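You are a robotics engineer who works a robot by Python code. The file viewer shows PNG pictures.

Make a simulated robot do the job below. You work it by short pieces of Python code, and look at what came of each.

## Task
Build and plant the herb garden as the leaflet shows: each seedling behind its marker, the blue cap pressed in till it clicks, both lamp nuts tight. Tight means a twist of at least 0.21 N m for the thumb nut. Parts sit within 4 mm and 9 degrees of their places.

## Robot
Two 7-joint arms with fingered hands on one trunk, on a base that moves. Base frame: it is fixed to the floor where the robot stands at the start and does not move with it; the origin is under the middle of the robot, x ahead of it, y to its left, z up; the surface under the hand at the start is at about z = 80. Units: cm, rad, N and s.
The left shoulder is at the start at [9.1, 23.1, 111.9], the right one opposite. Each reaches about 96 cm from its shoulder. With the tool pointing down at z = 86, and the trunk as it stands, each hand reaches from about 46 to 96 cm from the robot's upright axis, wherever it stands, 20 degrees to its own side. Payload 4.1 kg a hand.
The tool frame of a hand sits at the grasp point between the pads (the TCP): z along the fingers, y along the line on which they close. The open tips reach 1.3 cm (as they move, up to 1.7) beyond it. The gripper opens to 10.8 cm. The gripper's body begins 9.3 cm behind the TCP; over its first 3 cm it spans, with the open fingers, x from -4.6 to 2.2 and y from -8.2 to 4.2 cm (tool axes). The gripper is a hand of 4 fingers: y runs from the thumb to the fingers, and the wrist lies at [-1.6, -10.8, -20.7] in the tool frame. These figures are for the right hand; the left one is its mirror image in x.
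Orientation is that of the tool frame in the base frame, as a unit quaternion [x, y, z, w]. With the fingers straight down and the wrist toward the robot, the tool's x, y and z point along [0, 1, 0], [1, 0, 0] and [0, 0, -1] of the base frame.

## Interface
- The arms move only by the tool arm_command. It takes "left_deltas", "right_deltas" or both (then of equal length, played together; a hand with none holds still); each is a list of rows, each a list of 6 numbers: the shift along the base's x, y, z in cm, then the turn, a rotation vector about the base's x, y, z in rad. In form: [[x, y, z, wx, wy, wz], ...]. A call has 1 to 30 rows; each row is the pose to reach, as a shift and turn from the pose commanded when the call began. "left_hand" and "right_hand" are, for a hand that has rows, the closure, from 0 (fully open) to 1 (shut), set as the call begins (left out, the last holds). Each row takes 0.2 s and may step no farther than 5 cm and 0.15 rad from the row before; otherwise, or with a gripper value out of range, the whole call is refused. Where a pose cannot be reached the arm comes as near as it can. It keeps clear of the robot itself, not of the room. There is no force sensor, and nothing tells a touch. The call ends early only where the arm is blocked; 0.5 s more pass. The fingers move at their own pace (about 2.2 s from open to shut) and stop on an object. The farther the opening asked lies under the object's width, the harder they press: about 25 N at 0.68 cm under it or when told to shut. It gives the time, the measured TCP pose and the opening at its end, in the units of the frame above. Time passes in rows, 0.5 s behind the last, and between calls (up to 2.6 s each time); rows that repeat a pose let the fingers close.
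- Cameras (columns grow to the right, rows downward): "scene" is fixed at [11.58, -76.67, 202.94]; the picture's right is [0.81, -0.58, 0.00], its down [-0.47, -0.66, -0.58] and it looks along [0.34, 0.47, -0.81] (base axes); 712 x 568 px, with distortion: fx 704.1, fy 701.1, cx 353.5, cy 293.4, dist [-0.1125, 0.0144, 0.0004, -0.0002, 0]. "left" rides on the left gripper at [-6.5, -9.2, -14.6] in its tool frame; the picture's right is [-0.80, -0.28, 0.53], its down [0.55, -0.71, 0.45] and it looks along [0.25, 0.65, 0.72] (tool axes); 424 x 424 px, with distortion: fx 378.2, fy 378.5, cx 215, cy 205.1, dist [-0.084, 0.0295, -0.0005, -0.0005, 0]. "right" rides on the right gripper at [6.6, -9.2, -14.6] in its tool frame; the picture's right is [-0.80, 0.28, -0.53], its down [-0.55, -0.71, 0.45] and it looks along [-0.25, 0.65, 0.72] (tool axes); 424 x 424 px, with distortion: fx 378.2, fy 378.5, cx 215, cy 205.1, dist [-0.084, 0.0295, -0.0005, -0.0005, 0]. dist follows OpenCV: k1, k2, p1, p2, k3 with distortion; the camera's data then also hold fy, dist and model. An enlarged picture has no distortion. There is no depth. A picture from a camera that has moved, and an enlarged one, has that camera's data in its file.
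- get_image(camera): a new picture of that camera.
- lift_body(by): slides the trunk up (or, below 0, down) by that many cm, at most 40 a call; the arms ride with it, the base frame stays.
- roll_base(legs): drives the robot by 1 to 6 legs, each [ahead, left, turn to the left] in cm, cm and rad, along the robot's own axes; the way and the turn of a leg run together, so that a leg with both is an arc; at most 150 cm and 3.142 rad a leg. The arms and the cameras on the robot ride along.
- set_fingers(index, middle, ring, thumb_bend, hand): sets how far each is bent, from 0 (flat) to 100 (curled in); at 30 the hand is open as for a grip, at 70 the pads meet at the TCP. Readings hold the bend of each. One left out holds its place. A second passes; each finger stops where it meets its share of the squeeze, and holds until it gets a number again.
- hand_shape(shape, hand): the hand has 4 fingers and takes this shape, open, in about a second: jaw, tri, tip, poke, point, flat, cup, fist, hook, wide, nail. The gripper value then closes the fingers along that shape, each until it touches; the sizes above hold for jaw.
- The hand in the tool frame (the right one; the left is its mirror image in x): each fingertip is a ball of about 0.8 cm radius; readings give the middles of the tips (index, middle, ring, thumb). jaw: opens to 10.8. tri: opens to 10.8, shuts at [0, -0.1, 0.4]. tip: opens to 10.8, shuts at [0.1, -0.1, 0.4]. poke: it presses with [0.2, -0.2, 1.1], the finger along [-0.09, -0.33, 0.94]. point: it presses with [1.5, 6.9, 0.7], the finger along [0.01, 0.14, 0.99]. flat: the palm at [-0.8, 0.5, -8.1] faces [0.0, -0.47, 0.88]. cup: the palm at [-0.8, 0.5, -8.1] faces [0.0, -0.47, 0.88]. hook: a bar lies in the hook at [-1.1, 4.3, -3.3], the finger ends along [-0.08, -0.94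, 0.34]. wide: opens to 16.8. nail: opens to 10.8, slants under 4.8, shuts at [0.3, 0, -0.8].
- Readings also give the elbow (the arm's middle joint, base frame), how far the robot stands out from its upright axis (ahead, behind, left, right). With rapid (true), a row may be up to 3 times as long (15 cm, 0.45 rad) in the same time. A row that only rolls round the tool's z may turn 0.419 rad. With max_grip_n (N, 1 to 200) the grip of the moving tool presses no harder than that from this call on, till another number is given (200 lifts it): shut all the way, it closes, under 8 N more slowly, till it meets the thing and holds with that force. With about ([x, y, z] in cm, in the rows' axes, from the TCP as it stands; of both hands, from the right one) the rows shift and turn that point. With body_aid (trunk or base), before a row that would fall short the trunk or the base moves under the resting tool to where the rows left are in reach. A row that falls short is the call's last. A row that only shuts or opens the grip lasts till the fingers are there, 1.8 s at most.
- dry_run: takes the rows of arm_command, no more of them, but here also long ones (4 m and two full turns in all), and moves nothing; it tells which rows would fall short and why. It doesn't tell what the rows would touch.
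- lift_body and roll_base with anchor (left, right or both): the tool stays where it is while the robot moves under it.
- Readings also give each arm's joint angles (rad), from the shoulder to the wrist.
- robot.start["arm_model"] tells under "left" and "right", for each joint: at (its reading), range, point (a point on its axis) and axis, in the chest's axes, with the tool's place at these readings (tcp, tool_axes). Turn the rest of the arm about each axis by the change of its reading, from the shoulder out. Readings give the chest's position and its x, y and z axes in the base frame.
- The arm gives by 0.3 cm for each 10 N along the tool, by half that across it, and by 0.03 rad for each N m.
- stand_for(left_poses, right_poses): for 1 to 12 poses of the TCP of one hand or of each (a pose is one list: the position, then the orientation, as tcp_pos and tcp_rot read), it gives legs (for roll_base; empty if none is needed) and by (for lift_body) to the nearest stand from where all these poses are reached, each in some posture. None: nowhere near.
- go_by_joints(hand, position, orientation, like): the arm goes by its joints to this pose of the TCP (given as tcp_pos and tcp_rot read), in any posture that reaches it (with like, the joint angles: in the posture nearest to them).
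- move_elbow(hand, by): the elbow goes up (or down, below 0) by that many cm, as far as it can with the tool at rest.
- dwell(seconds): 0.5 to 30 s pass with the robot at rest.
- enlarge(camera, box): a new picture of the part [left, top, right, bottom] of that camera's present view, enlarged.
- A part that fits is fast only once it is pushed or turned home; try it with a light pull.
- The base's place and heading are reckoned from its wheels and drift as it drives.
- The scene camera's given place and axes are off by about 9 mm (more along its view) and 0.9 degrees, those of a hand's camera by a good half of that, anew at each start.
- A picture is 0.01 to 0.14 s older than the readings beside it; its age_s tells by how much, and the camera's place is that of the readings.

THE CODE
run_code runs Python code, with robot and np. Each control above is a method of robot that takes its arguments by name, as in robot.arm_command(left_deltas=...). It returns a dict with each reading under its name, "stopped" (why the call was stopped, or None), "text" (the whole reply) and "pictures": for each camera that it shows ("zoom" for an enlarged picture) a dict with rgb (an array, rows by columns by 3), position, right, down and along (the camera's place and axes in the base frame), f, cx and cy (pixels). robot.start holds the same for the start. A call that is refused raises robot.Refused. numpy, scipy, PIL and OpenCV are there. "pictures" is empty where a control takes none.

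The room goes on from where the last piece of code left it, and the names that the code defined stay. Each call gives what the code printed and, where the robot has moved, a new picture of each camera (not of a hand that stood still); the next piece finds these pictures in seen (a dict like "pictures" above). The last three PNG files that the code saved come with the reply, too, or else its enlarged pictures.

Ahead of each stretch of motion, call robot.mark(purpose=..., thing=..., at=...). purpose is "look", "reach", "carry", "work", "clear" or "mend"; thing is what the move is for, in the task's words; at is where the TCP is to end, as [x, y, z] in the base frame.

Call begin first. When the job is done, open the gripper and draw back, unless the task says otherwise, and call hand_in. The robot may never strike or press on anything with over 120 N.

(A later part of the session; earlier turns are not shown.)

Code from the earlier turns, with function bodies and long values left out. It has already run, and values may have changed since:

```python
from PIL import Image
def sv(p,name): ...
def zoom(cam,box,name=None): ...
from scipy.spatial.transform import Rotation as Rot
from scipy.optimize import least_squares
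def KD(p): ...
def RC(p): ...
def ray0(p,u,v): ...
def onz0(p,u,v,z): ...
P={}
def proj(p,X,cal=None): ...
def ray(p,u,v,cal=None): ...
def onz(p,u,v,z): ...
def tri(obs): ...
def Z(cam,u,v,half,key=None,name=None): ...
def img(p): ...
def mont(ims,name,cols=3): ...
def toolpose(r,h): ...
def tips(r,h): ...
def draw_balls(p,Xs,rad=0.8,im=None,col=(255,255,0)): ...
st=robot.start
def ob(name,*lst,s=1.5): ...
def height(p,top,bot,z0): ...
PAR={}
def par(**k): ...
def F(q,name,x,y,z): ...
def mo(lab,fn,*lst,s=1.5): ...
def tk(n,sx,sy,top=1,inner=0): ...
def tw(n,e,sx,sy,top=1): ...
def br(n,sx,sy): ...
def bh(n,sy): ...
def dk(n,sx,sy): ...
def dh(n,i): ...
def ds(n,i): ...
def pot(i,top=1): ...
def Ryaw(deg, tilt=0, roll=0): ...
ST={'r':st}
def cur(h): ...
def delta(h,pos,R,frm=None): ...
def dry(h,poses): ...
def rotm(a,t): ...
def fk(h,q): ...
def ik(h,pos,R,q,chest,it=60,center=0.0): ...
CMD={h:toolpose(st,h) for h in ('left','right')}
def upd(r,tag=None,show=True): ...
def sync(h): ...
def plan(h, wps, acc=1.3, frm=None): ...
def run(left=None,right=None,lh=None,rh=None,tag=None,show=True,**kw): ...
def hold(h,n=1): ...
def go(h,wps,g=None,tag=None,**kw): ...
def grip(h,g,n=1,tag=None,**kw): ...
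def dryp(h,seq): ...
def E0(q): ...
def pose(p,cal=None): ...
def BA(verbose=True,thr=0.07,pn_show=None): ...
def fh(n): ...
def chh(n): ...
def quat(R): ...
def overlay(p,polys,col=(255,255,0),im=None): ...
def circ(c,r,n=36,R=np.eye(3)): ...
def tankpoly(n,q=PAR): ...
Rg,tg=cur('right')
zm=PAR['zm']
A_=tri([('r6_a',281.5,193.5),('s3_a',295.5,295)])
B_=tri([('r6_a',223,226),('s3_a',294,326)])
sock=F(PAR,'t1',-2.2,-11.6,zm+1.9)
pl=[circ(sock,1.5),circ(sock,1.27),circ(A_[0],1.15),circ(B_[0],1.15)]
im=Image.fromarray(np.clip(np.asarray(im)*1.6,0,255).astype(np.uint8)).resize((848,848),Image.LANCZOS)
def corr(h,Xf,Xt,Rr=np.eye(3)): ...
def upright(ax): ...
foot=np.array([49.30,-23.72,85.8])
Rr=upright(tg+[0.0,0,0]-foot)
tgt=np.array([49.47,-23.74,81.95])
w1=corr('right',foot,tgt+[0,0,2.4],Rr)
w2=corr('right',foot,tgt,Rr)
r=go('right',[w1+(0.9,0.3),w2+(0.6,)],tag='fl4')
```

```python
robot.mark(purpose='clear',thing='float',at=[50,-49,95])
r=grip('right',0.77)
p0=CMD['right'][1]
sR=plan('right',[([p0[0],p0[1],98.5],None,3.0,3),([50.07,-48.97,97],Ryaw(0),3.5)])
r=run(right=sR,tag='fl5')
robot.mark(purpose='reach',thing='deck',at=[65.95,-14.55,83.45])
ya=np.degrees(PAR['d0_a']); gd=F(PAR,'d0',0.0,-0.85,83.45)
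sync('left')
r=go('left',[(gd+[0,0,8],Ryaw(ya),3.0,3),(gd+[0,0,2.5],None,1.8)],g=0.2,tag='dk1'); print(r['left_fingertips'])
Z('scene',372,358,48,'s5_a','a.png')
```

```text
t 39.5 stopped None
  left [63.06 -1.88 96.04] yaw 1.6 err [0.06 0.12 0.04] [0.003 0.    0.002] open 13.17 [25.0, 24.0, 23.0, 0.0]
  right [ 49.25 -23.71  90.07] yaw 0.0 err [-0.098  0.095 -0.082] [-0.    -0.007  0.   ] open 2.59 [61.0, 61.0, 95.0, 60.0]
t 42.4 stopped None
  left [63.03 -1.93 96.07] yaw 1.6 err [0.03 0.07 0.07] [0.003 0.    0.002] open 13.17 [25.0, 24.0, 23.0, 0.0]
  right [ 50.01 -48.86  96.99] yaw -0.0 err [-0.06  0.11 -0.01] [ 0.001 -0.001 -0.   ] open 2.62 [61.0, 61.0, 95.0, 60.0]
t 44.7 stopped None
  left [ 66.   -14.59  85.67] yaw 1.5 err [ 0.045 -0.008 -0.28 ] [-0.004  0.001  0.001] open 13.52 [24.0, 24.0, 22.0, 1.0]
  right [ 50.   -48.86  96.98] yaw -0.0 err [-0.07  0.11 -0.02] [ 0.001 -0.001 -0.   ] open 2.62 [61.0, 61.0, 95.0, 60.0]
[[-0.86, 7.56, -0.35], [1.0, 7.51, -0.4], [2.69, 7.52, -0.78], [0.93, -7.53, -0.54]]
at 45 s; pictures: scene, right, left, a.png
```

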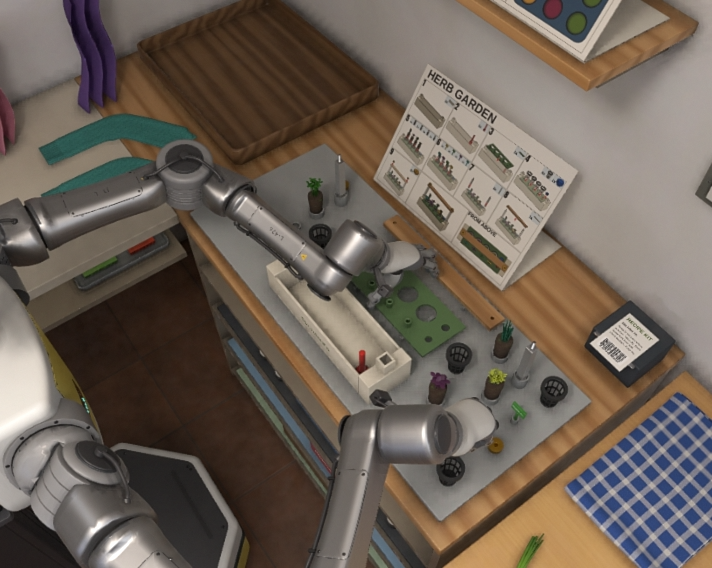

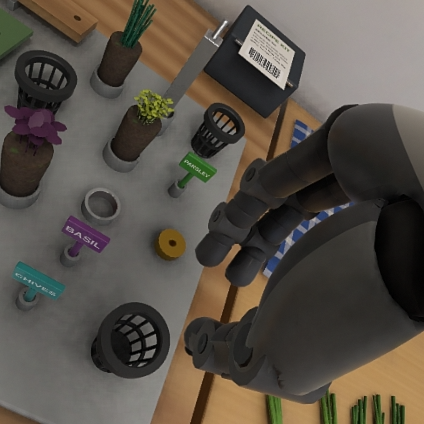

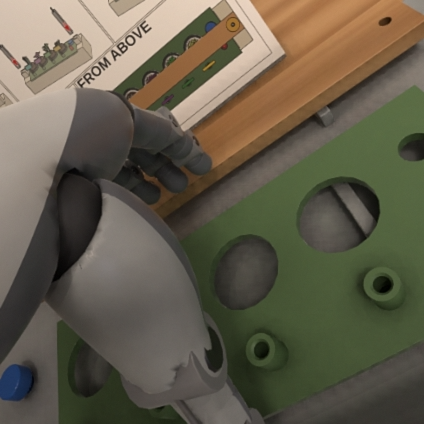

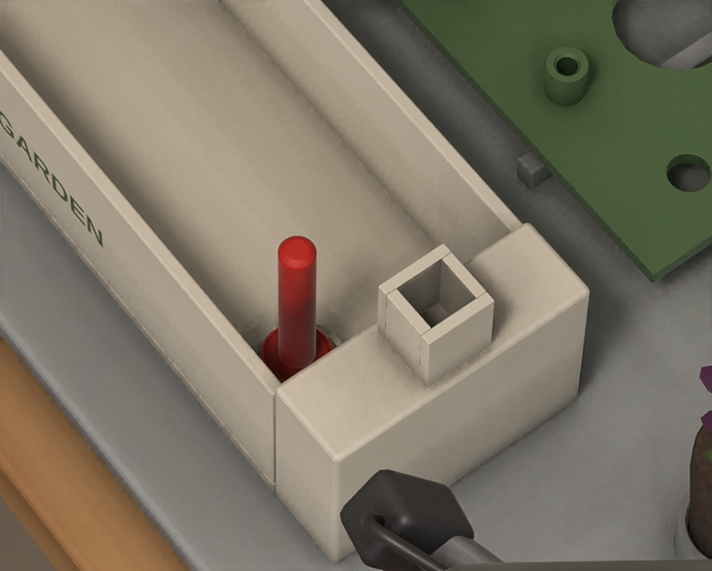

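```python
Z('left',355,250,68,'l4_a');Z('left',255,310,75,'l4_b');Z('left',385,60,39,'l4_c')
Z('right',130,340,48,'r8_a');Z('right',130,235,60,'r8_b');Z('right',200,150,55,'r8_c')
mont([P['l4_a'],P['l4_b'],P['l4_c']],'a.png');mont([P['r8_a'],P['r8_b'],P['r8_c']],'b.png')
print(onz(P['s5_a'],297,250,90.3))
```

```text
[ 49.618 -23.505  90.3  ]
at 45 s; pictures: a.png, b.png
```

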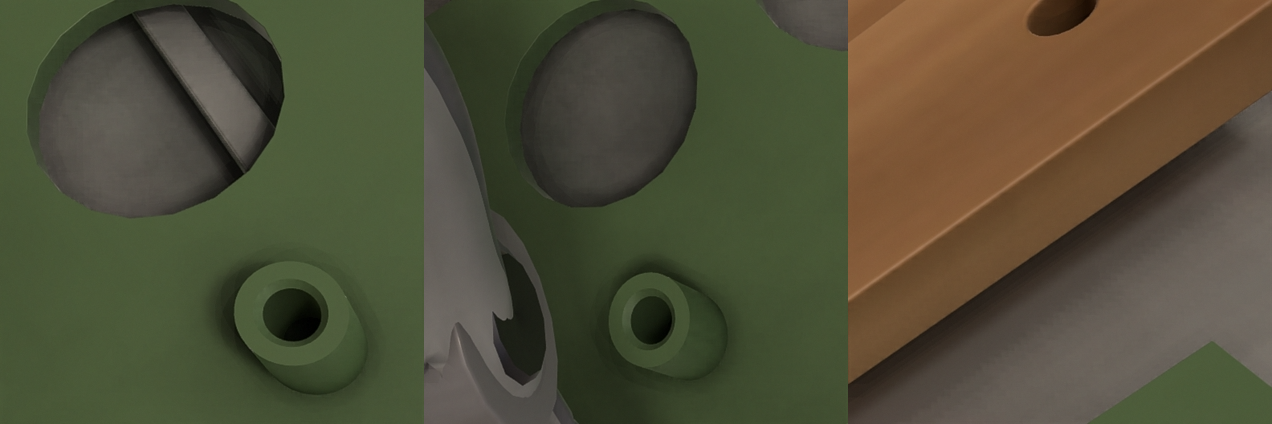

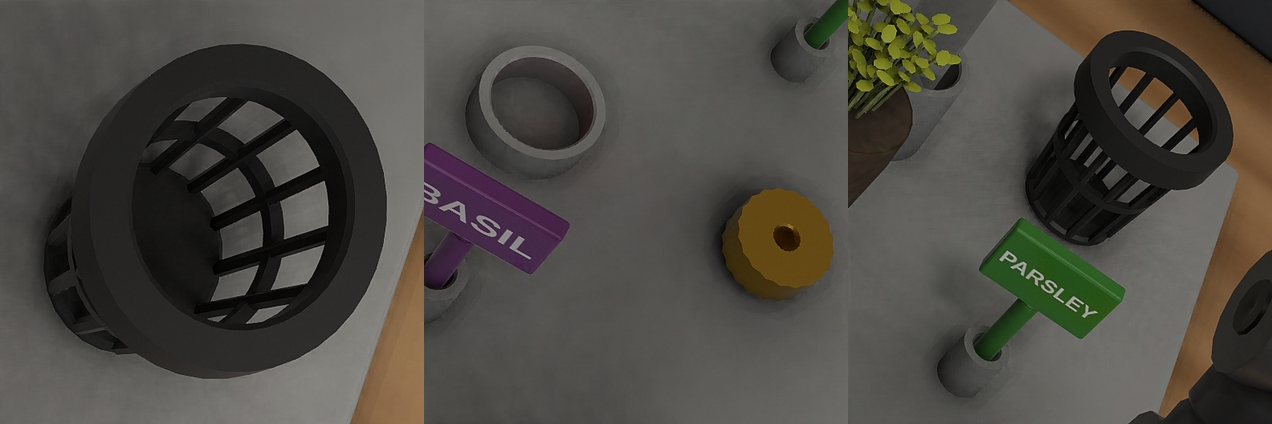

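```python
mo('ds',ds('d0',3),('l4_a',291.5,313));mo('ds',ds('d0',2),('l4_b',225,319));mo('deckFR',dk('d0',1,-1),('l4_c',364,340),s=2);ob('nutR',('r8_b',362.5,237));mo('pot1',pot(1),('r8_a',238,208),s=4)
BA(verbose=False,thr=0.2); zm=PAR['zm']; print(zm,zm+PAR['DZ'])
sync('left')
gd=F(PAR,'d0',0.0,-0.85,zm+PAR['DZ']-0.2)
r=go('left',[(gd,Ryaw(ya),1.0)],g=0.26); print(r['left_fingertips'])
r=grip('left',1.0,tag='dk2',max_grip_n=18); print(r['left_fingertips'],tips(r,'left'))
def deckpoly(n,q=PAR):
    o=[[dk(n,a,b)(q) for a,b in [(-1,-1),(-1,1),(1,1),(1,-1),(-1,-1)]]]
    for i in range(4): o+= [circ(dh(n,i)(q),2.0),circ(ds(n,i)(q),0.7)]
    return o+[circ(fh(n)(q),0.72),circ(chh(n)(q),0.8)]
overlay(Z('scene',400,295,65),deckpoly('d0')).save('a.png')
overlay(Z('left',310,280,114),deckpoly('d0')).save('b.png')
```

```text
cost 69.2 368
scene [0.679 0.315 2.165] [-0.618 -0.963 -0.03 ] sd [0.177 0.203 0.144] [0.088 0.075 0.065]
left [-0.654  0.209  0.127] [-0.008 -0.503 -0.395] sd [0.056 0.055 0.071] [0.07  0.063 0.078]
right [-0.071 -0.327  0.728] [ 0.269 -0.065 -0.223] sd [0.054 0.051 0.078] [0.086 0.089 0.074]
81.50714835340075 83.64088094532738
t 46.3 stopped None
  left [ 65.85 -14.45  83.63] yaw 1.5 err [-0.087  0.142  0.189] [-0.007  0.001 -0.001] open 12.3 [27.0, 26.0, 25.0, 11.0]
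  right [ 50.02 -48.86  96.97] yaw -0.0 err [-0.05  0.11 -0.03] [ 0.001 -0.001 -0.   ] open 2.62 [61.0, 61.0, 95.0, 60.0]
[[-0.87, 6.97, -0.12], [1.01, 6.98, 0.04], [2.7, 7.01, -0.56], [0.85, -7.03, -0.21]]
t 47.6 stopped None
  left [ 65.87 -14.45  83.66] yaw 1.6 err [-0.067  0.142  0.219] [-0.004  0.004  0.002] open 10.98 [30.0, 30.0, 30.0, 22.0]
  right [ 50.   -48.86  96.98] yaw -0.0 err [-0.07  0.11 -0.02] [ 0.001 -0.001 -0.   ] open 2.62 [61.0, 61.0, 95.0, 60.0]
[[-0.9, 6.24, 0.34], [1.02, 6.19, 0.39], [2.75, 6.25, 0.0], [0.65, -6.1, 0.13]] [[ 72.131 -15.175  83.297]
 [ 72.027 -13.257  83.239]
 [ 72.04  -11.524  83.622]
 [ 59.754 -13.973  83.554]]
at 48 s; pictures: scene, left, a.png, b.png
```

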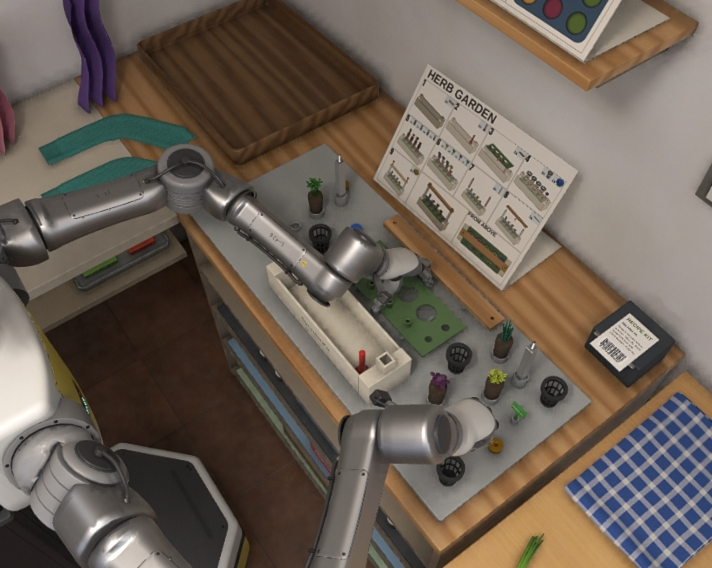

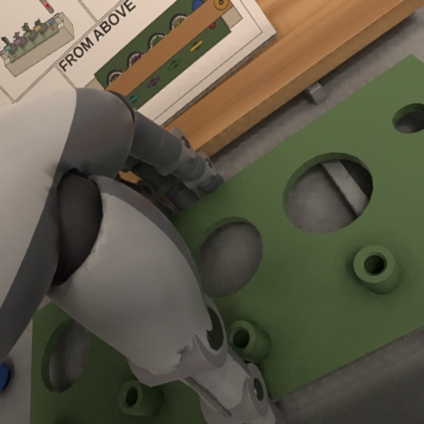

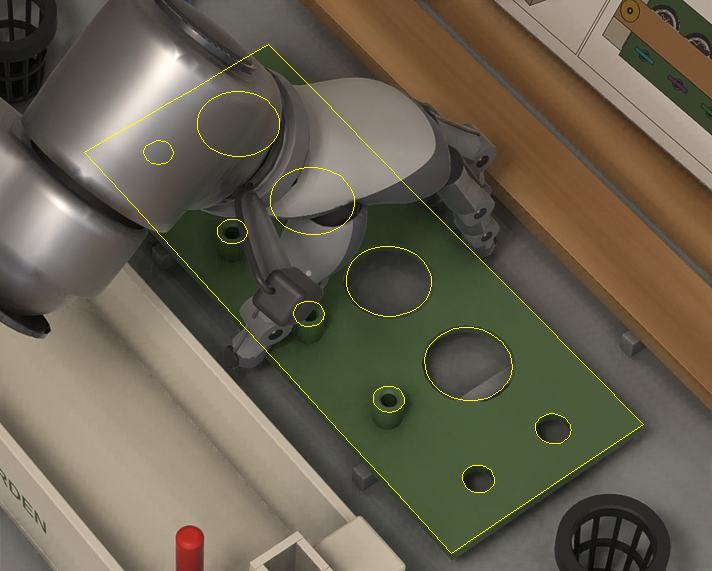

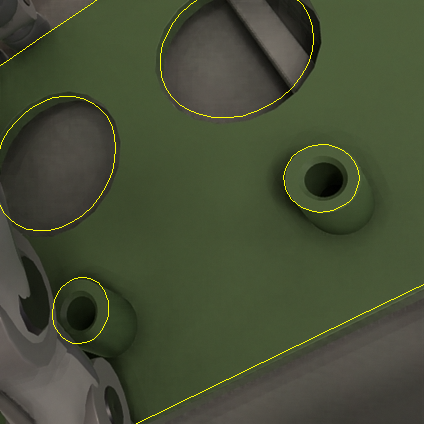

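```python
CMD['left']=(Rot.from_rotvec([-0.002,-0.001,-0.003]).as_matrix()@CMD['left'][0],CMD['left'][1]-np.array([0.055,-0.068,-0.15]))
CMD['right']=(CMD['right'][0],CMD['right'][1]+np.array([-0.025,0.09,-0.035]))
Rd,td=cur('left'); dC=F(PAR,'d0',0,0,zm+PAR['DZ']); print(dC-td)
tC=F(PAR,'t1',0,0,0)
robot.mark(purpose='carry',thing='deck',at=[51.35,-12.85,88.8])
off=td-dC
p0=CMD['left'][1]; over=np.array([tC[0],tC[1],92.7])+off
seq=plan('left',[(p0+[0,0,2],None,1.0,0.5),(p0+[0,0,11],None,2.5,3),([over[0],over[1],p0[2]+11],None,2.5,1.5),(over,None,1.2)],acc=0.8)
r=run(left=seq,tag='dk3'); print(r['left_fingertips'])
Z('scene',372,345,48,'s6_a','a.png');Z('scene',305,270,48,'s6_b','b.png')
Z('left',355,215,69,'l5_a');Z('left',250,310,60,'l5_b');Z('left',100,365,59,'l5_c');Z('left',385,90,39,'l5_d')
mont([P['l5_a'],P['l5_b'],P['l5_c'],P['l5_d']],'c.png',2)
```

```text
[ 0.046  0.708 -0.019]
t 51.1 stopped None
  left [ 51.26 -12.72  92.69] yaw 1.6 err [-0.076  0.085 -0.029] [-0.001  0.004  0.005] open 5.39 [50.0, 54.0, 49.0, 48.0]
  right [ 50.02 -48.85  96.98] yaw -0.0 err [-0.025  0.03   0.015] [ 0.001 -0.001 -0.   ] open 2.62 [61.0, 61.0, 95.0, 60.0]
[[-0.92, 3.4, 0.36], [1.01, 3.0, 0.4], [2.72, 3.58, 0.0], [0.48, -3.71, 0.29]]
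at 53 s; pictures: scene, left, a.png, b.png, c.png
```

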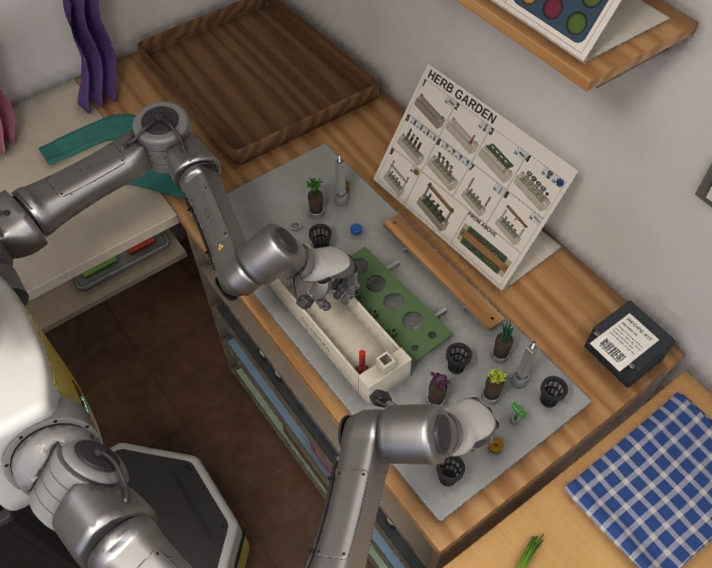

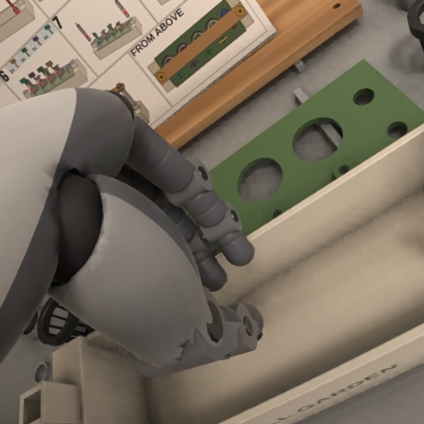

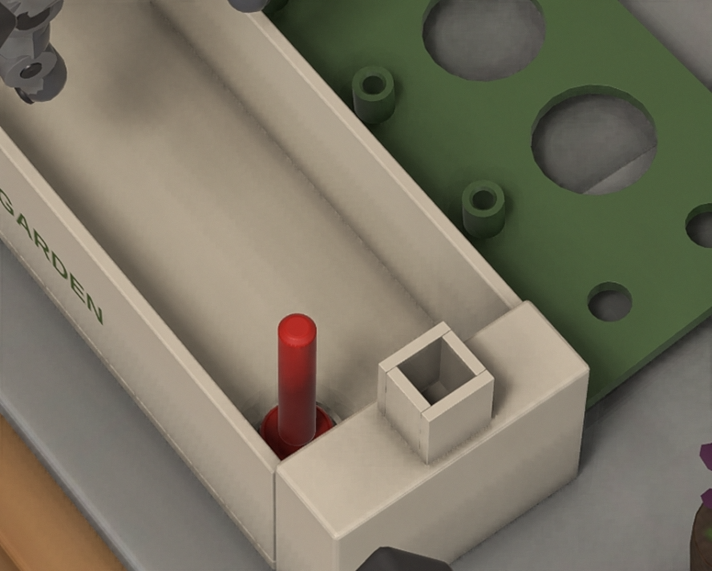

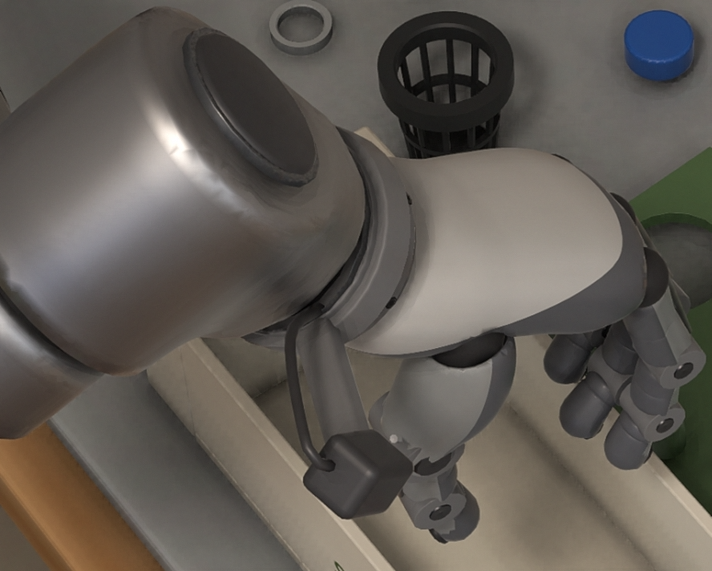

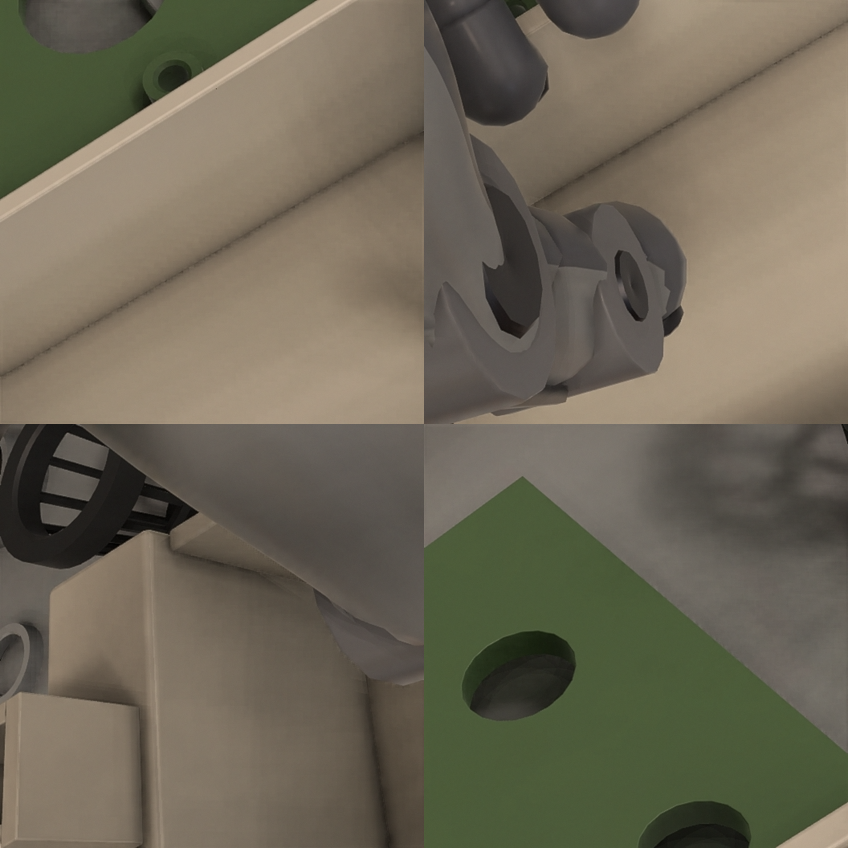

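```python
Z('scene',415,320,48,'s7_a');Z('scene',375,275,48,'s7_b')
mont([P['s7_a'],P['s7_b']],'a.png')
def fit6(obs,x0,prior=None,lab=True):
    # obs: (pic,u,v,local xyz); x = position + rotvec
    def res(x):
        R=Rot.from_rotvec(x[3:]).as_matrix(); r=[]
        for p,u,v,L in obs:
            X=x[:3]+R@np.asarray(L,float); sc=P[p]['f']/((X-pose(P[p])[1])@pose(P[p])[0][:,2])
            r+=list((proj(P[p],X)-(u,v))/sc/0.04)
        if prior is not None: r+=list((x-np.asarray(x0))/np.asarray(prior))
        return np.array(r)
    s=least_squares(res,np.array(x0,float),loss='soft_l1',f_scale=2); sd=np.sqrt(np.diag(np.linalg.inv(s.jac.T@s.jac)))
    if lab: print('pos',s.x[:3],'rot deg',np.degrees(s.x[3:]),'sd',sd[:3],np.degrees(sd[3:]),'res',(s.fun[:2*len(obs)]*0.04).round(2))
    return s.x[:3],Rot.from_rotvec(s.x[3:]).as_matrix()
q=PAR
DLoc=dict(FR=(q['DW']/2,-q['DL']/2,0),FL=(q['DW']/2,q['DL']/2,0),NR=(-q['DW']/2,-q['DL']/2,0),NL=(-q['DW']/2,q['DL']/2,0),fh=(q['FHx'],q['FHy'],0),ch=(q['CHx'],q['CHy'],0))
for i in range(4): DLoc['h%d'%i]=(q['DHx'],q['DHy']-i*q['DP'],0); DLoc['s%d'%i]=(q['DSx'],q['DHy']-i*q['DP'],q['DSh'])
ob_=[('s6_a',373.5,82,DLoc['s2']),('s6_a',483.5,198,DLoc['s3']),('s6_a',594.5,139.5,DLoc['h3']),('s6_a',609.5,302,DLoc['fh']),('l5_d',99,52,DLoc['FR']),('l5_d',94.5,251.5,DLoc['ch']),('l5_a',171,72,DLoc['s3'])]
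dp,dR=fit6(ob_,[62,-13.7,83.6,0,0,0.02])
print(tri([('s6_a',297,326),('s6_a',297,326)]) if False else onz(P['s6_a'],297,327,90.3))
```

```text
pos [ 62.507 -13.544  83.409] rot deg [ 0.127 -3.952  2.89 ] sd [0.056 0.022 0.121] [0.689 0.688 0.238] res [-0.   -0.    0.01 -0.03 -0.   -0.02  0.03 -0.05  0.01  0.02  0.02 -0.02  0.06  0.06]
[ 49.602 -23.479  90.3  ]
at 53 s; pictures: a.png
```

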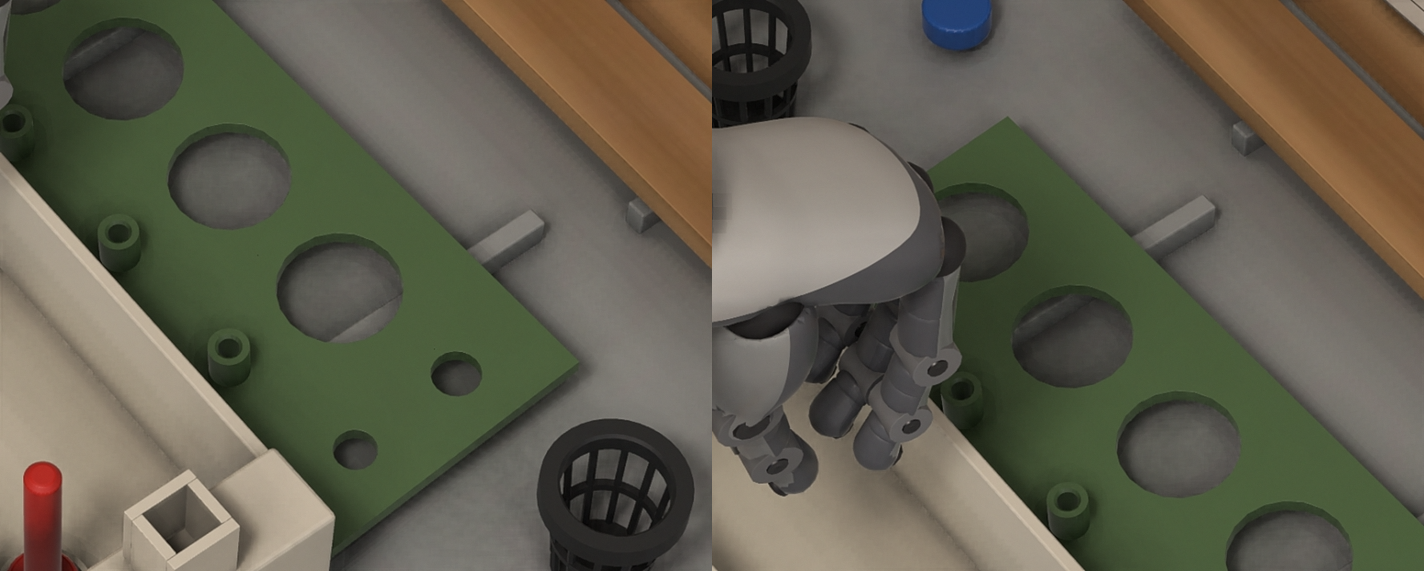

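```python
def intool(X,r,h):
    R,t=toolpose(r,h); return R.T@(X-t)
A,b=E0(PAR)
def e0tool(X): return intool(A.T@(X-b),st,'left')
for n,o in dict(iDIP=[('s_lhand',533,277),('l0_fing2',340,113)],iPIP=[('s_lhand',511,225),('l0_fing2',233,22)],tDIP=[('s_lhand',200,385),('l0',258,389)],tMCP=[('s_lhand',236,298),('l0',214,337)]).items():
    X,e=tri(o); print(n,e0tool(X),e)
r=robot.get_image(camera='left'); print(r.keys())
Z('left',225,250,95,'l6_a','a.png'); Z('scene',330,290,40,'s8_a','b.png')
print(ST['r']['left_fingertips'])
```

```text
iDIP [-1.766  5.403 -1.372] [0.007, 0.007]
iPIP [-1.939  4.52  -3.976] [0.022, 0.022]
tDIP [-0.509 -5.65  -2.069] [0.007, 0.007]
tMCP [-1.038 -4.552 -5.144] [0.078, 0.078]
dict_keys(['stopped', 'text', 'taken', 'pictures'])
[[-0.92, 3.4, 0.36], [1.01, 3.0, 0.4], [2.72, 3.58, 0.0], [0.48, -3.71, 0.29]]
at 53 s; pictures: a.png, b.png
```

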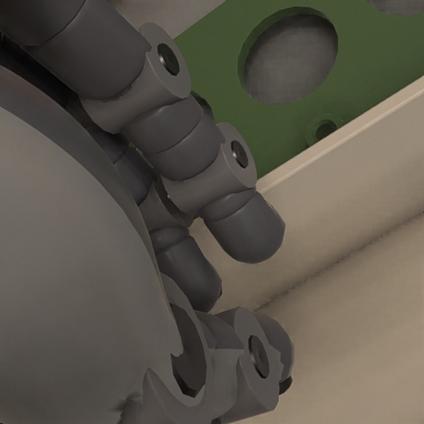

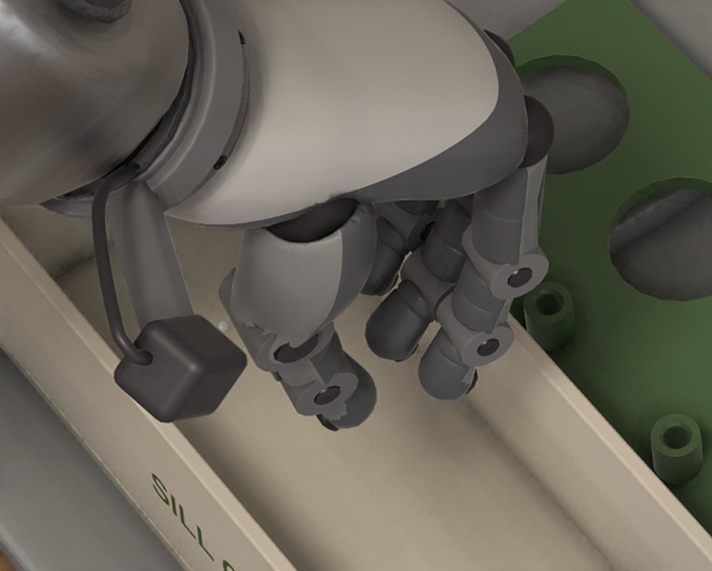

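```python
r=ST['r']
for n,o in dict(iTip=[('s8_a',446,374),('l6_a',248,228)],iDIP=[('s8_a',487,346),('l6_a',239,153)],iPIP=[('s8_a',520,277),('l6_a',168,58)],tDIP=[('s8_a',328,394),('l6_a',258,356)],tMCP=[('s8_a',297,347),('l6_a',188,352)],tTip=[('s8_a',349,403),('l6_a',258,350)]).items():
    X,e=tri(o); print(n,intool(X,r,'left'),e)
Z('scene',415,320,48,'s7_a');Z('scene',375,275,48,'s7_b')
ob_=[('s7_a',118.5,232,DLoc['s2']),('s7_a',229,346.5,DLoc['s3']),('s7_a',339.5,288,DLoc['h3']),('s7_a',229.5,176,DLoc['h2']),('s7_a',123.5,69,DLoc['h1']),('s7_a',355,450,DLoc['fh']),('s7_a',456,373.5,DLoc['ch']),('s7_a',580,363,DLoc['FR']),('s7_b',296,116,DLoc['FL']),('s7_b',250,387,DLoc['s1']),('l5_d',99,52,DLoc['FR']),('l5_d',94.5,251.5,DLoc['ch']),('l5_a',171,72,DLoc['s3']),('l6_a',288.5,56,DLoc['h3'])]
dp,dR=fit6(ob_,[62,-13.7,83.6,0,0,0.02])
for k in DLoc: print(k,dp+dR@DLoc[k])
print('spacer ends',height(P['s7_a'],(544,222),(543,238),zm))
```

```text
iTip [-0.818  0.95   0.293] [0.1, 0.1]
iDIP [-1.76   1.627 -1.375] [0.032, 0.032]
iPIP [-1.969  2.569 -3.92 ] [0.046, 0.046]
tDIP [-0.671 -2.642 -1.631] [0.019, 0.019]
tMCP [-1.023 -3.666 -5.029] [0.007, 0.007]
tTip [ 0.137 -1.5    0.653] [0.075, 0.075]
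pos [ 62.51  -13.539  83.374] rot deg [ 0.141 -3.891  2.933] sd [0.023 0.019 0.043] [0.166 0.347 0.098] res [ 0.01 -0.04  0.   -0.03  0.   -0.01 -0.01 -0.01 -0.02 -0.03  0.02 -0.03  0.02 -0.01 -0.04 -0.06  0.02  0.02 -0.02  0.02  0.01  0.05  0.02  0.01  0.06  0.07
  4.73 -3.38]
FR [ 68.783 -27.073  83.744]
FL [67.366  0.566 83.764]
NR [ 57.654 -27.643  82.985]
NL [56.236 -0.005 83.005]
fh [ 60.918 -25.239  83.217]
ch [ 65.299 -25.003  83.516]
h0 [63.337 -2.694 83.476]
s0 [58.474 -2.944 84.628]
h1 [63.634 -8.484 83.472]
s1 [58.771 -8.734 84.624]
h2 [ 63.931 -14.274  83.468]
s2 [ 59.068 -14.524  84.619]
h3 [ 64.228 -20.064  83.464]
s3 [ 59.365 -20.314  84.615]
spacer ends (array([ 72.031, -21.573,  81.507]), array([ 71.99 , -21.53 ,  82.482]))
at 53 s; pictures: 147_zoom.png, 148_zoom.png
```

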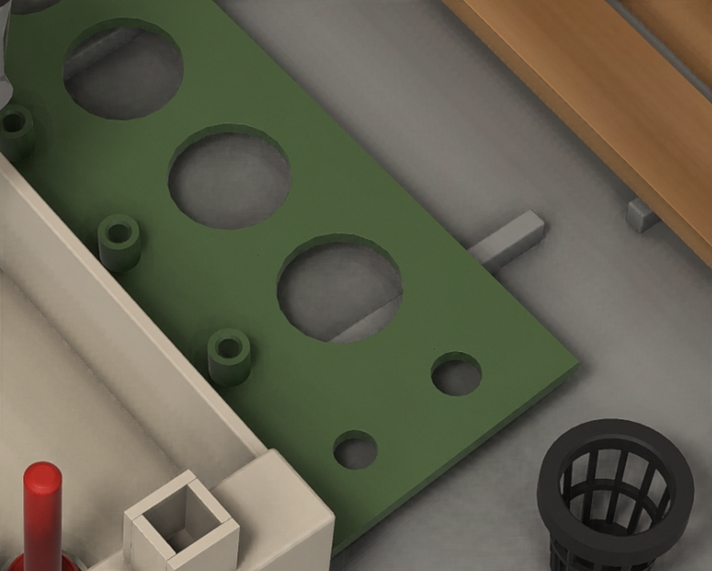

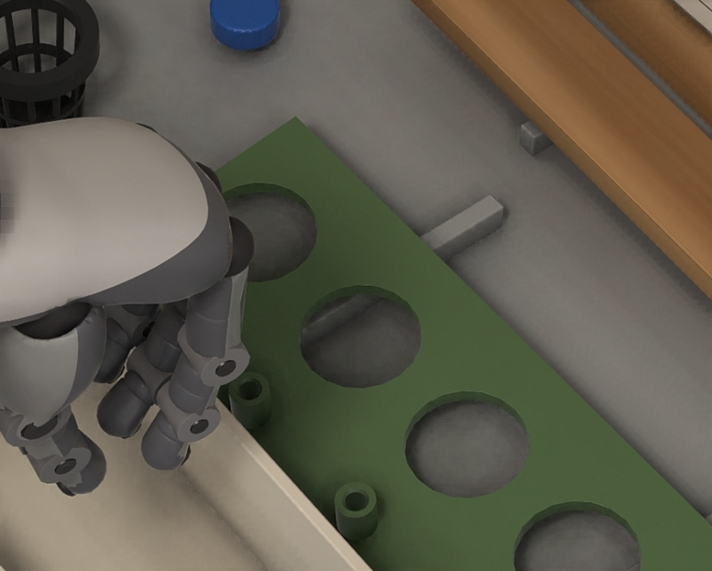

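```python
dp,dR=fit6(ob_[:-1],[62,-13.7,83.6,0,0,0.02])
webL=np.array([PAR['DHx'],PAR['DHy']-1.5*PAR['DP']-0.22,-0.45])
gW=dp+dR@webL; RW=dR@Ryaw(-90); print(gW)
robot.mark(purpose='mend',thing='deck',at=[float(x) for x in gW])
seq=plan('left',[(gW+dR@[0,0,10],RW,3.5,3),(gW+dR@[0,0,2.6],None,1.8)]); print(len(seq)); dryp('left',seq)
ch=np.array(ST['r']['chest position']); q_=np.array(ST['r']['left_joint angles'])
for p,R in seq[::4]+[(gW,RW),(np.array([52.8,-10.3,89]),Ryaw(-88.5))]:
    q_,e,mg,Pp=ik('left',p,R,q_,ch,center=0.3); print(round(e,2),q_,mg.min().round(2),Pp[3])
```

```text
pos [ 62.498 -13.559  83.404] rot deg [ 0.185 -3.817  2.955] sd [0.023 0.019 0.042] [0.164 0.328 0.097] res [ 0.02 -0.04  0.01 -0.02  0.01 -0.01 -0.01 -0.   -0.02 -0.03  0.03 -0.03  0.02  0.   -0.03 -0.05  0.02  0.01 -0.01  0.02  0.03  0.04  0.04 -0.01  0.07  0.05]
[ 63.812 -11.617  83.05 ]
19
every row is in reach
0.0 [ 1.698  0.535 -1.559  1.944  1.01  -1.404  1.854] 0.57 [ 37.276  22.697 119.205]
0.0 [ 1.629  0.612 -1.522  1.884  0.973 -1.133  1.389] 0.63 [ 36.976  26.24  117.491]
0.0 [ 1.596  0.642 -1.477  1.74   1.192 -0.864  0.759] 0.77 [ 36.745  27.681 116.722]
0.0 [ 1.56   0.581 -1.34   1.47   1.654 -0.866 -0.098] 0.98 [ 37.296  25.847 115.095]
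0.0 [ 1.449  0.45  -1.184  1.204  1.767 -1.027 -0.596] 0.85 [ 37.812  22.413 109.841]
0.0 [ 1.362  0.398 -1.159  1.15   1.696 -1.009 -0.646] 0.8 [ 37.453  21.554 105.969]
0.0 [ 1.356  0.629 -1.154  1.689  1.653 -1.021 -0.282] 0.82 [ 36.213  29.907 108.577]
at 53 s; pictures: scene, left
```

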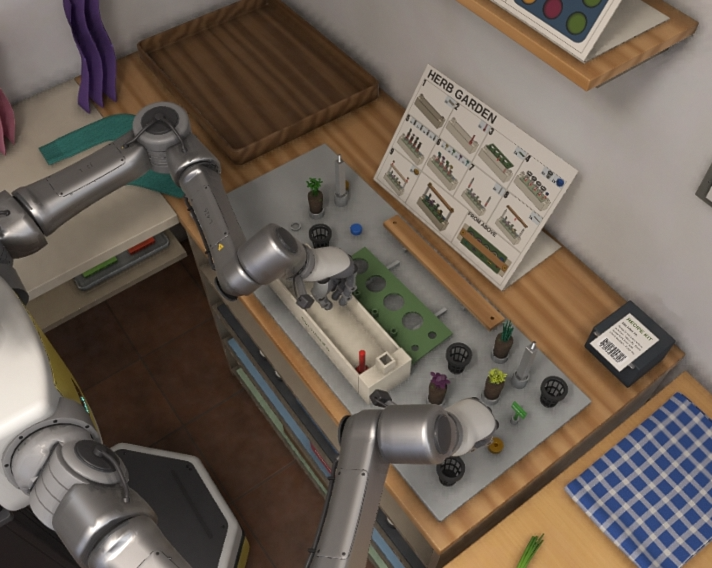

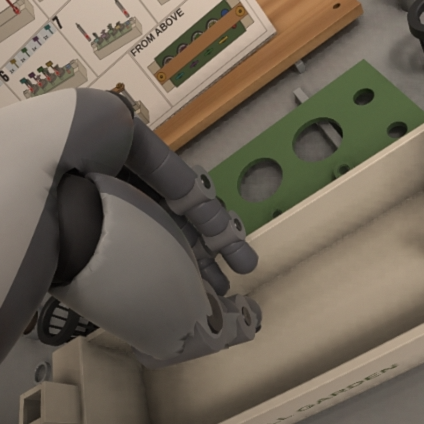

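```python
r=robot.hand_shape(shape='tri',hand='left'); upd(r)
r=run(left=seq,lh=0.645,tag='dk4'); print(r['left_fingertips'],tips(r,'left'))
def deckpoly6(p,R):
    T=lambda k:p+R@DLoc[k]
    o=[[T(k) for k in ('NL','FL','FR','NR','NL')]]
    for i in range(4): o+=[circ(T('h%d'%i),2.03,R=R),circ(T('s%d'%i),0.7,R=R)]
    return o+[circ(T('fh'),0.72,R=R),circ(T('ch'),0.8,R=R)]
a=overlay(Z('left',230,215,115,'l7_a'),deckpoly6(dp,dR)); a=draw_balls(P['l7_a'],tips(r,'left')[[0,1,3]],im=a,col=(255,0,255))
b=overlay(Z('scene',390,290,48,'s9_a'),deckpoly6(dp,dR)); b=draw_balls(P['s9_a'],tips(r,'left')[[0,1,3]],im=b,col=(255,0,255))
mont([b,a],'a.png')
```

```text
t 53.7 stopped None
  left [ 51.26 -12.72  92.7 ] yaw 1.6 err [-0.076  0.085 -0.019] [-0.001  0.004  0.005] open 10.57 [33.0, 32.0, 94.0, 30.0]
  right [ 50.02 -48.86  96.97] yaw -0.0 err [-0.025  0.02   0.005] [ 0.001 -0.001 -0.   ] open 2.62 [61.0, 61.0, 95.0, 60.0]
t 58.0 stopped None
  left [ 63.59 -11.56  85.59] yaw -86.9 err [-0.049  0.07  -0.054] [0.003 0.001 0.003] open 3.84 [55.0, 56.0, 95.0, 55.0]
  right [ 50.02 -48.85  96.97] yaw -0.0 err [-0.025  0.03   0.005] [ 0.001 -0.001 -0.   ] open 2.62 [61.0, 61.0, 95.0, 60.0]
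[[-0.85, 2.7, 0.54], [0.91, 2.78, 0.44], [2.73, -0.66, -6.05], [0.24, -2.67, 0.31]] [[ 62.925 -14.298  84.984]
 [ 64.676 -14.284  85.199]
 [ 65.876 -10.801  91.81 ]
 [ 63.705  -8.879  85.308]]
at 58 s; pictures: scene, left, a.png
```

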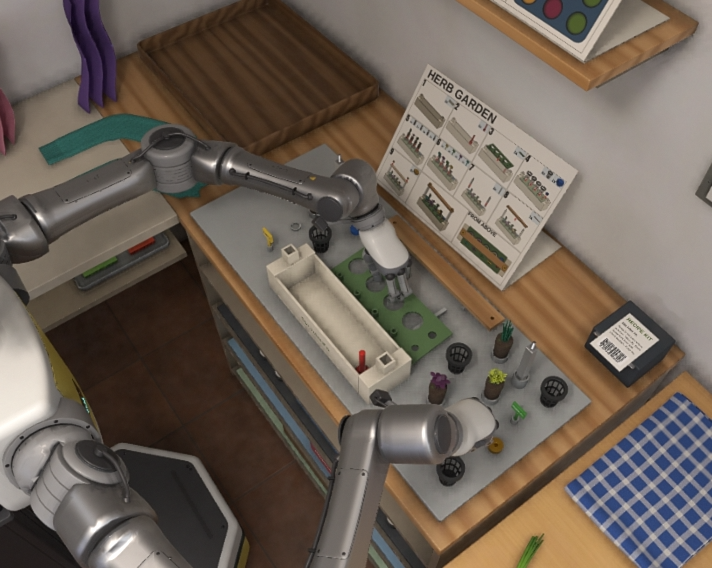

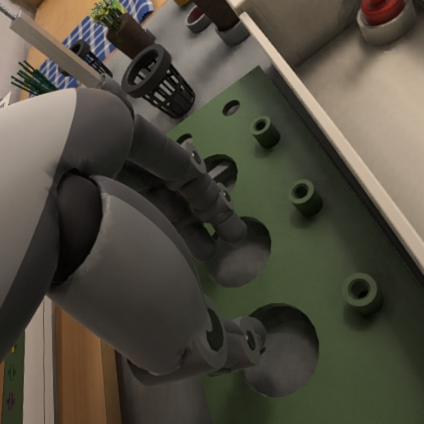

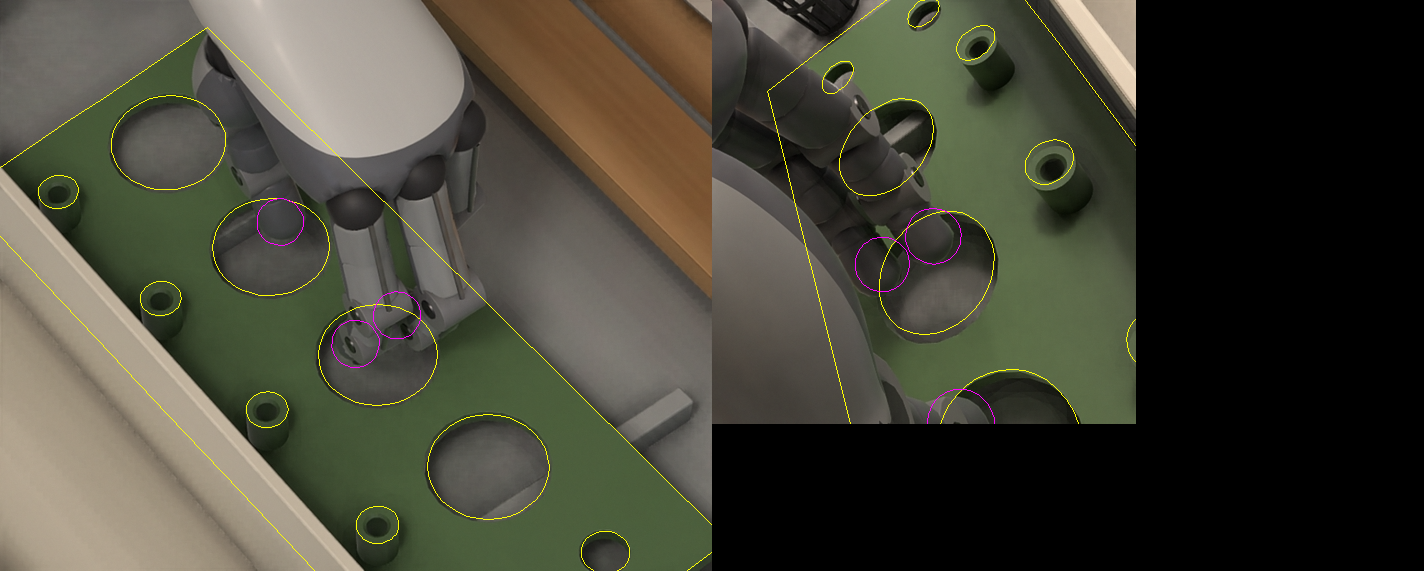

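```python
Z('left',305,230,85,'l7_b')
ob2=ob_[:-1]+[('l7_a',340,165,DLoc['s2']),('l7_a',265,46,DLoc['s3']),('l7_a',212,17,DLoc['fh']),('l7_a',228,277,DLoc['h2']),('dk4_l',362,291,DLoc['s1']),('dk4_l',281,350,DLoc['h1'])]
dp,dR=fit6(ob2,[62,-13.7,83.6,0,0,0.02])
gW=dp+dR@webL; RW=dR@Ryaw(-90); print(gW)
r=go('left',[(gW+[0.02,0,0.0],RW,0.7)],tag='dk5'); print(r['left_fingertips'],tips(r,'left'))
a=overlay(Z('left',250,280,100,'l8_a'),deckpoly6(dp,dR))
b=overlay(Z('scene',390,290,48,'s10_a'),deckpoly6(dp,dR))
mont([b,a],'a.png')
```

```text
Traceback (most recent call last):
  File "code50", line 4, in <module>
    dp,dR=fit6(ob2,[62,-13.7,83.6,0,0,0.02])
          ~~~~^^^^^^^^^^^^^^^^^^^^^^^^^^^^^^
  File "code45", line 13, in fit6
    s=least_squares(res,np.array(x0,float),loss='soft_l1',f_scale=2); sd=np.sqrt(np.diag(np.linalg.inv(s.jac.T@s.jac)))
  File "code45", line 9, in res
    X=x[:3]+R@np.asarray(L,float); sc=P[p]['f']/((X-pose(P[p])[1])@pose(P[p])[0][:,2])
                                      ~^^^
KeyError: 'dk4_l'
at 58 s; pictures: 156_zoom.png
```

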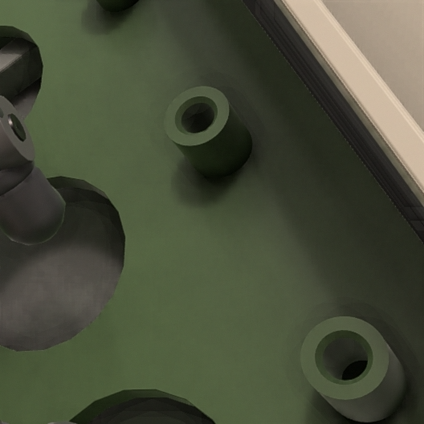

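```python
ob2=ob_[:-1]+[('l7_b',197,115,DLoc['s2']),('l7_a',265,46,DLoc['s3']),('l7_a',212,17,DLoc['fh']),('l7_a',228,277,DLoc['h2']),('l7_b',345,357,DLoc['s1'])]
dp,dR=fit6(ob2,[62,-13.7,83.6,0,0,0.02])
gW=dp+dR@webL; RW=dR@Ryaw(-90); print(gW)
r=go('left',[(gW+[0.02,0,0.0],RW,0.7)],tag='dk5'); print(r['left_fingertips'],tips(r,'left'))
a=overlay(Z('left',250,280,100,'l8_a'),deckpoly6(dp,dR))
b=overlay(Z('scene',390,290,48,'s10_a'),deckpoly6(dp,dR))
mont([b,a],'a.png')
```

```text
pos [ 62.557 -13.5    83.261] rot deg [-0.019 -4.27   2.877] sd [0.015 0.012 0.025] [0.156 0.311 0.091] res [ 0.01 -0.02 -0.   -0.01  0.   -0.01  0.    0.    0.   -0.01  0.02 -0.03  0.02 -0.01 -0.04 -0.08  0.05  0.04 -0.01  0.06 -0.03  0.09 -0.01  0.05  0.04  0.14
 -0.02 -0.01  0.01  0.04  0.02 -0.06 -0.14 -0.08 -0.03 -0.04]
[ 63.876 -11.561  82.911]
t 59.3 stopped None
  left [ 63.75 -11.53  82.89] yaw -86.9 err [-0.146  0.031 -0.021] [0.004 0.003 0.004] open 3.84 [55.0, 56.0, 95.0, 55.0]
  right [ 50.01 -48.86  96.99] yaw -0.0 err [-0.035  0.02   0.025] [ 0.001 -0.001 -0.   ] open 2.62 [61.0, 61.0, 95.0, 60.0]
[[-0.85, 2.7, 0.54], [0.89, 2.6, 0.35], [2.73, -0.66, -6.05], [0.24, -2.67, 0.31]] [[ 63.088 -14.269  82.285]
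 [ 64.802 -14.076  82.6  ]
 [ 65.999 -10.76   89.122]
 [ 63.867  -8.849  82.604]]
at 59 s; pictures: scene, left, a.png
```

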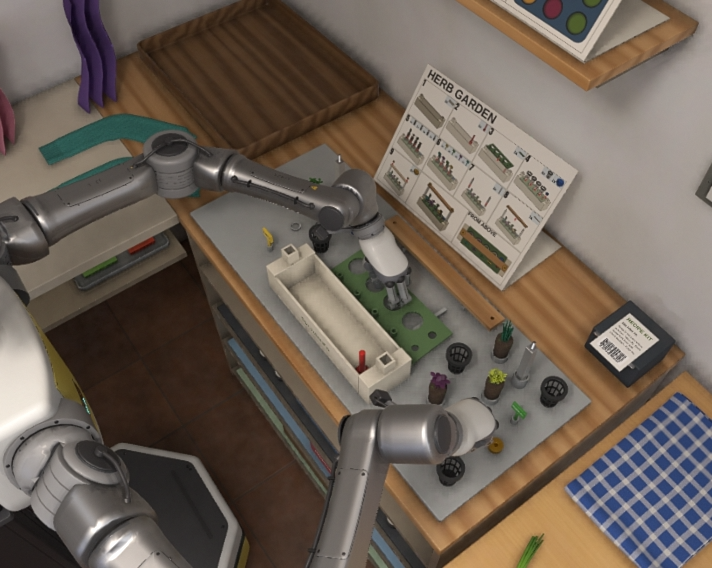

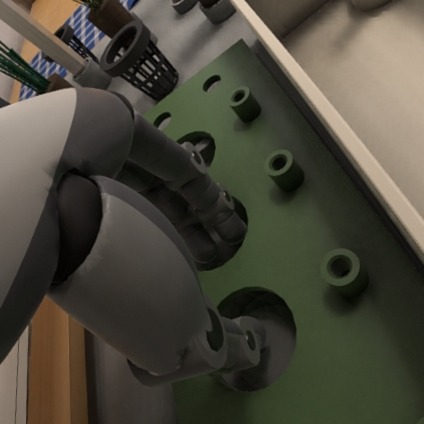

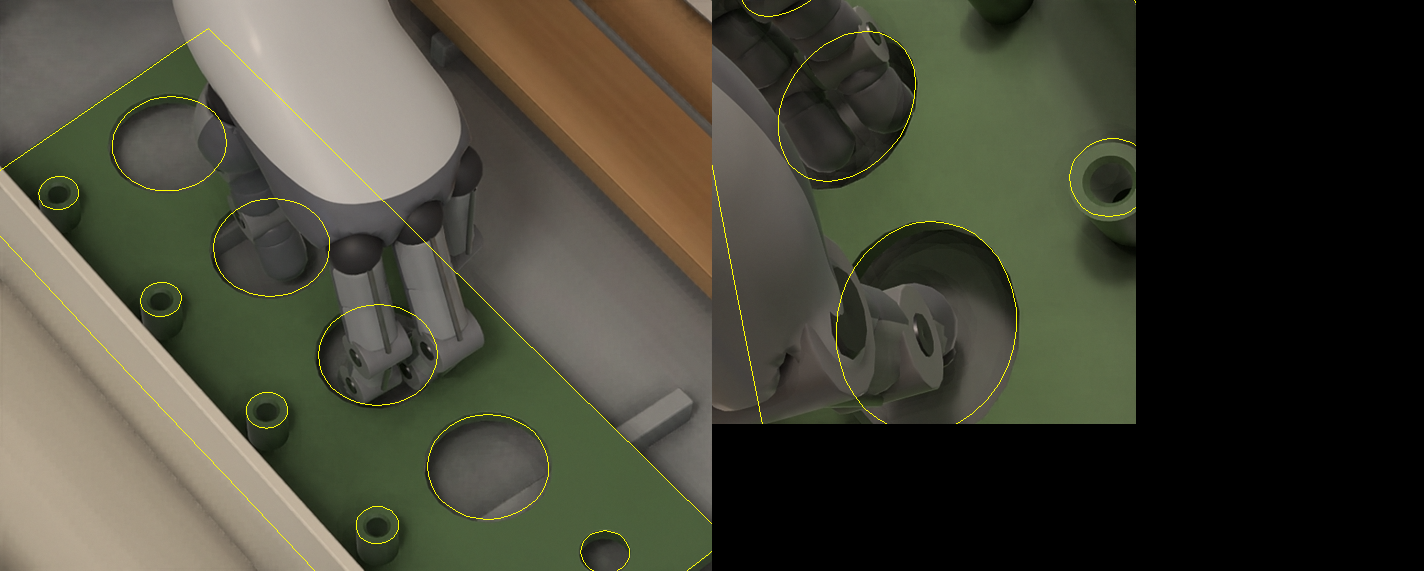

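```python
r=grip('left',1.0,max_grip_n=20); print(r['left_fingertips'])
Z('left',290,200,100,'l9_a')
Rlev=Ryaw(-90+1.5); p0=CMD['left'][1]
r=go('left',[(p0+[0.6,0,1.2],None,0.6,0.4),(p0+[1.0,0,2.5],Rlev,0.8)]); print(r['left_fingertips'])
Z('left',290,200,100,'l9_b'); Z('scene',400,300,65,'s11_a')
mont([P['l9_a'],P['l9_b']],'a.png'); sv(P['s11_a'],'b.png')
```

```text
t 61.4 stopped None
  left [ 64.02 -11.55  82.91] yaw -86.9 err [ 0.124  0.011 -0.001] [0.004 0.003 0.004] open 0.97 [71.0, 72.0, 98.0, 67.0]
  right [ 50.03 -48.86  96.97] yaw -0.0 err [-0.015  0.02   0.005] [ 0.001 -0.001 -0.   ] open 2.62 [61.0, 61.0, 95.0, 60.0]
[[-0.87, 0.8, 0.26], [0.99, 0.33, -0.02], [2.67, -0.7, -6.57], [-0.16, -0.18, -0.09]]
t 63.1 stopped None
  left [ 64.86 -11.63  85.38] yaw -88.5 err [-0.036 -0.069 -0.031] [ 0.002 -0.004 -0.   ] open 0.17 [70.0, 73.0, 100.0, 71.0]
  right [ 50.03 -48.86  96.97] yaw -0.0 err [-0.015  0.02   0.005] [ 0.001 -0.001 -0.   ] open 2.62 [61.0, 61.0, 95.0, 60.0]
[[-0.9, 0.73, 0.44], [0.95, -0.04, 0.01], [2.71, -0.35, -7.18], [-0.15, -0.09, -0.04]]
at 63 s; pictures: scene, left, a.png, b.png
```

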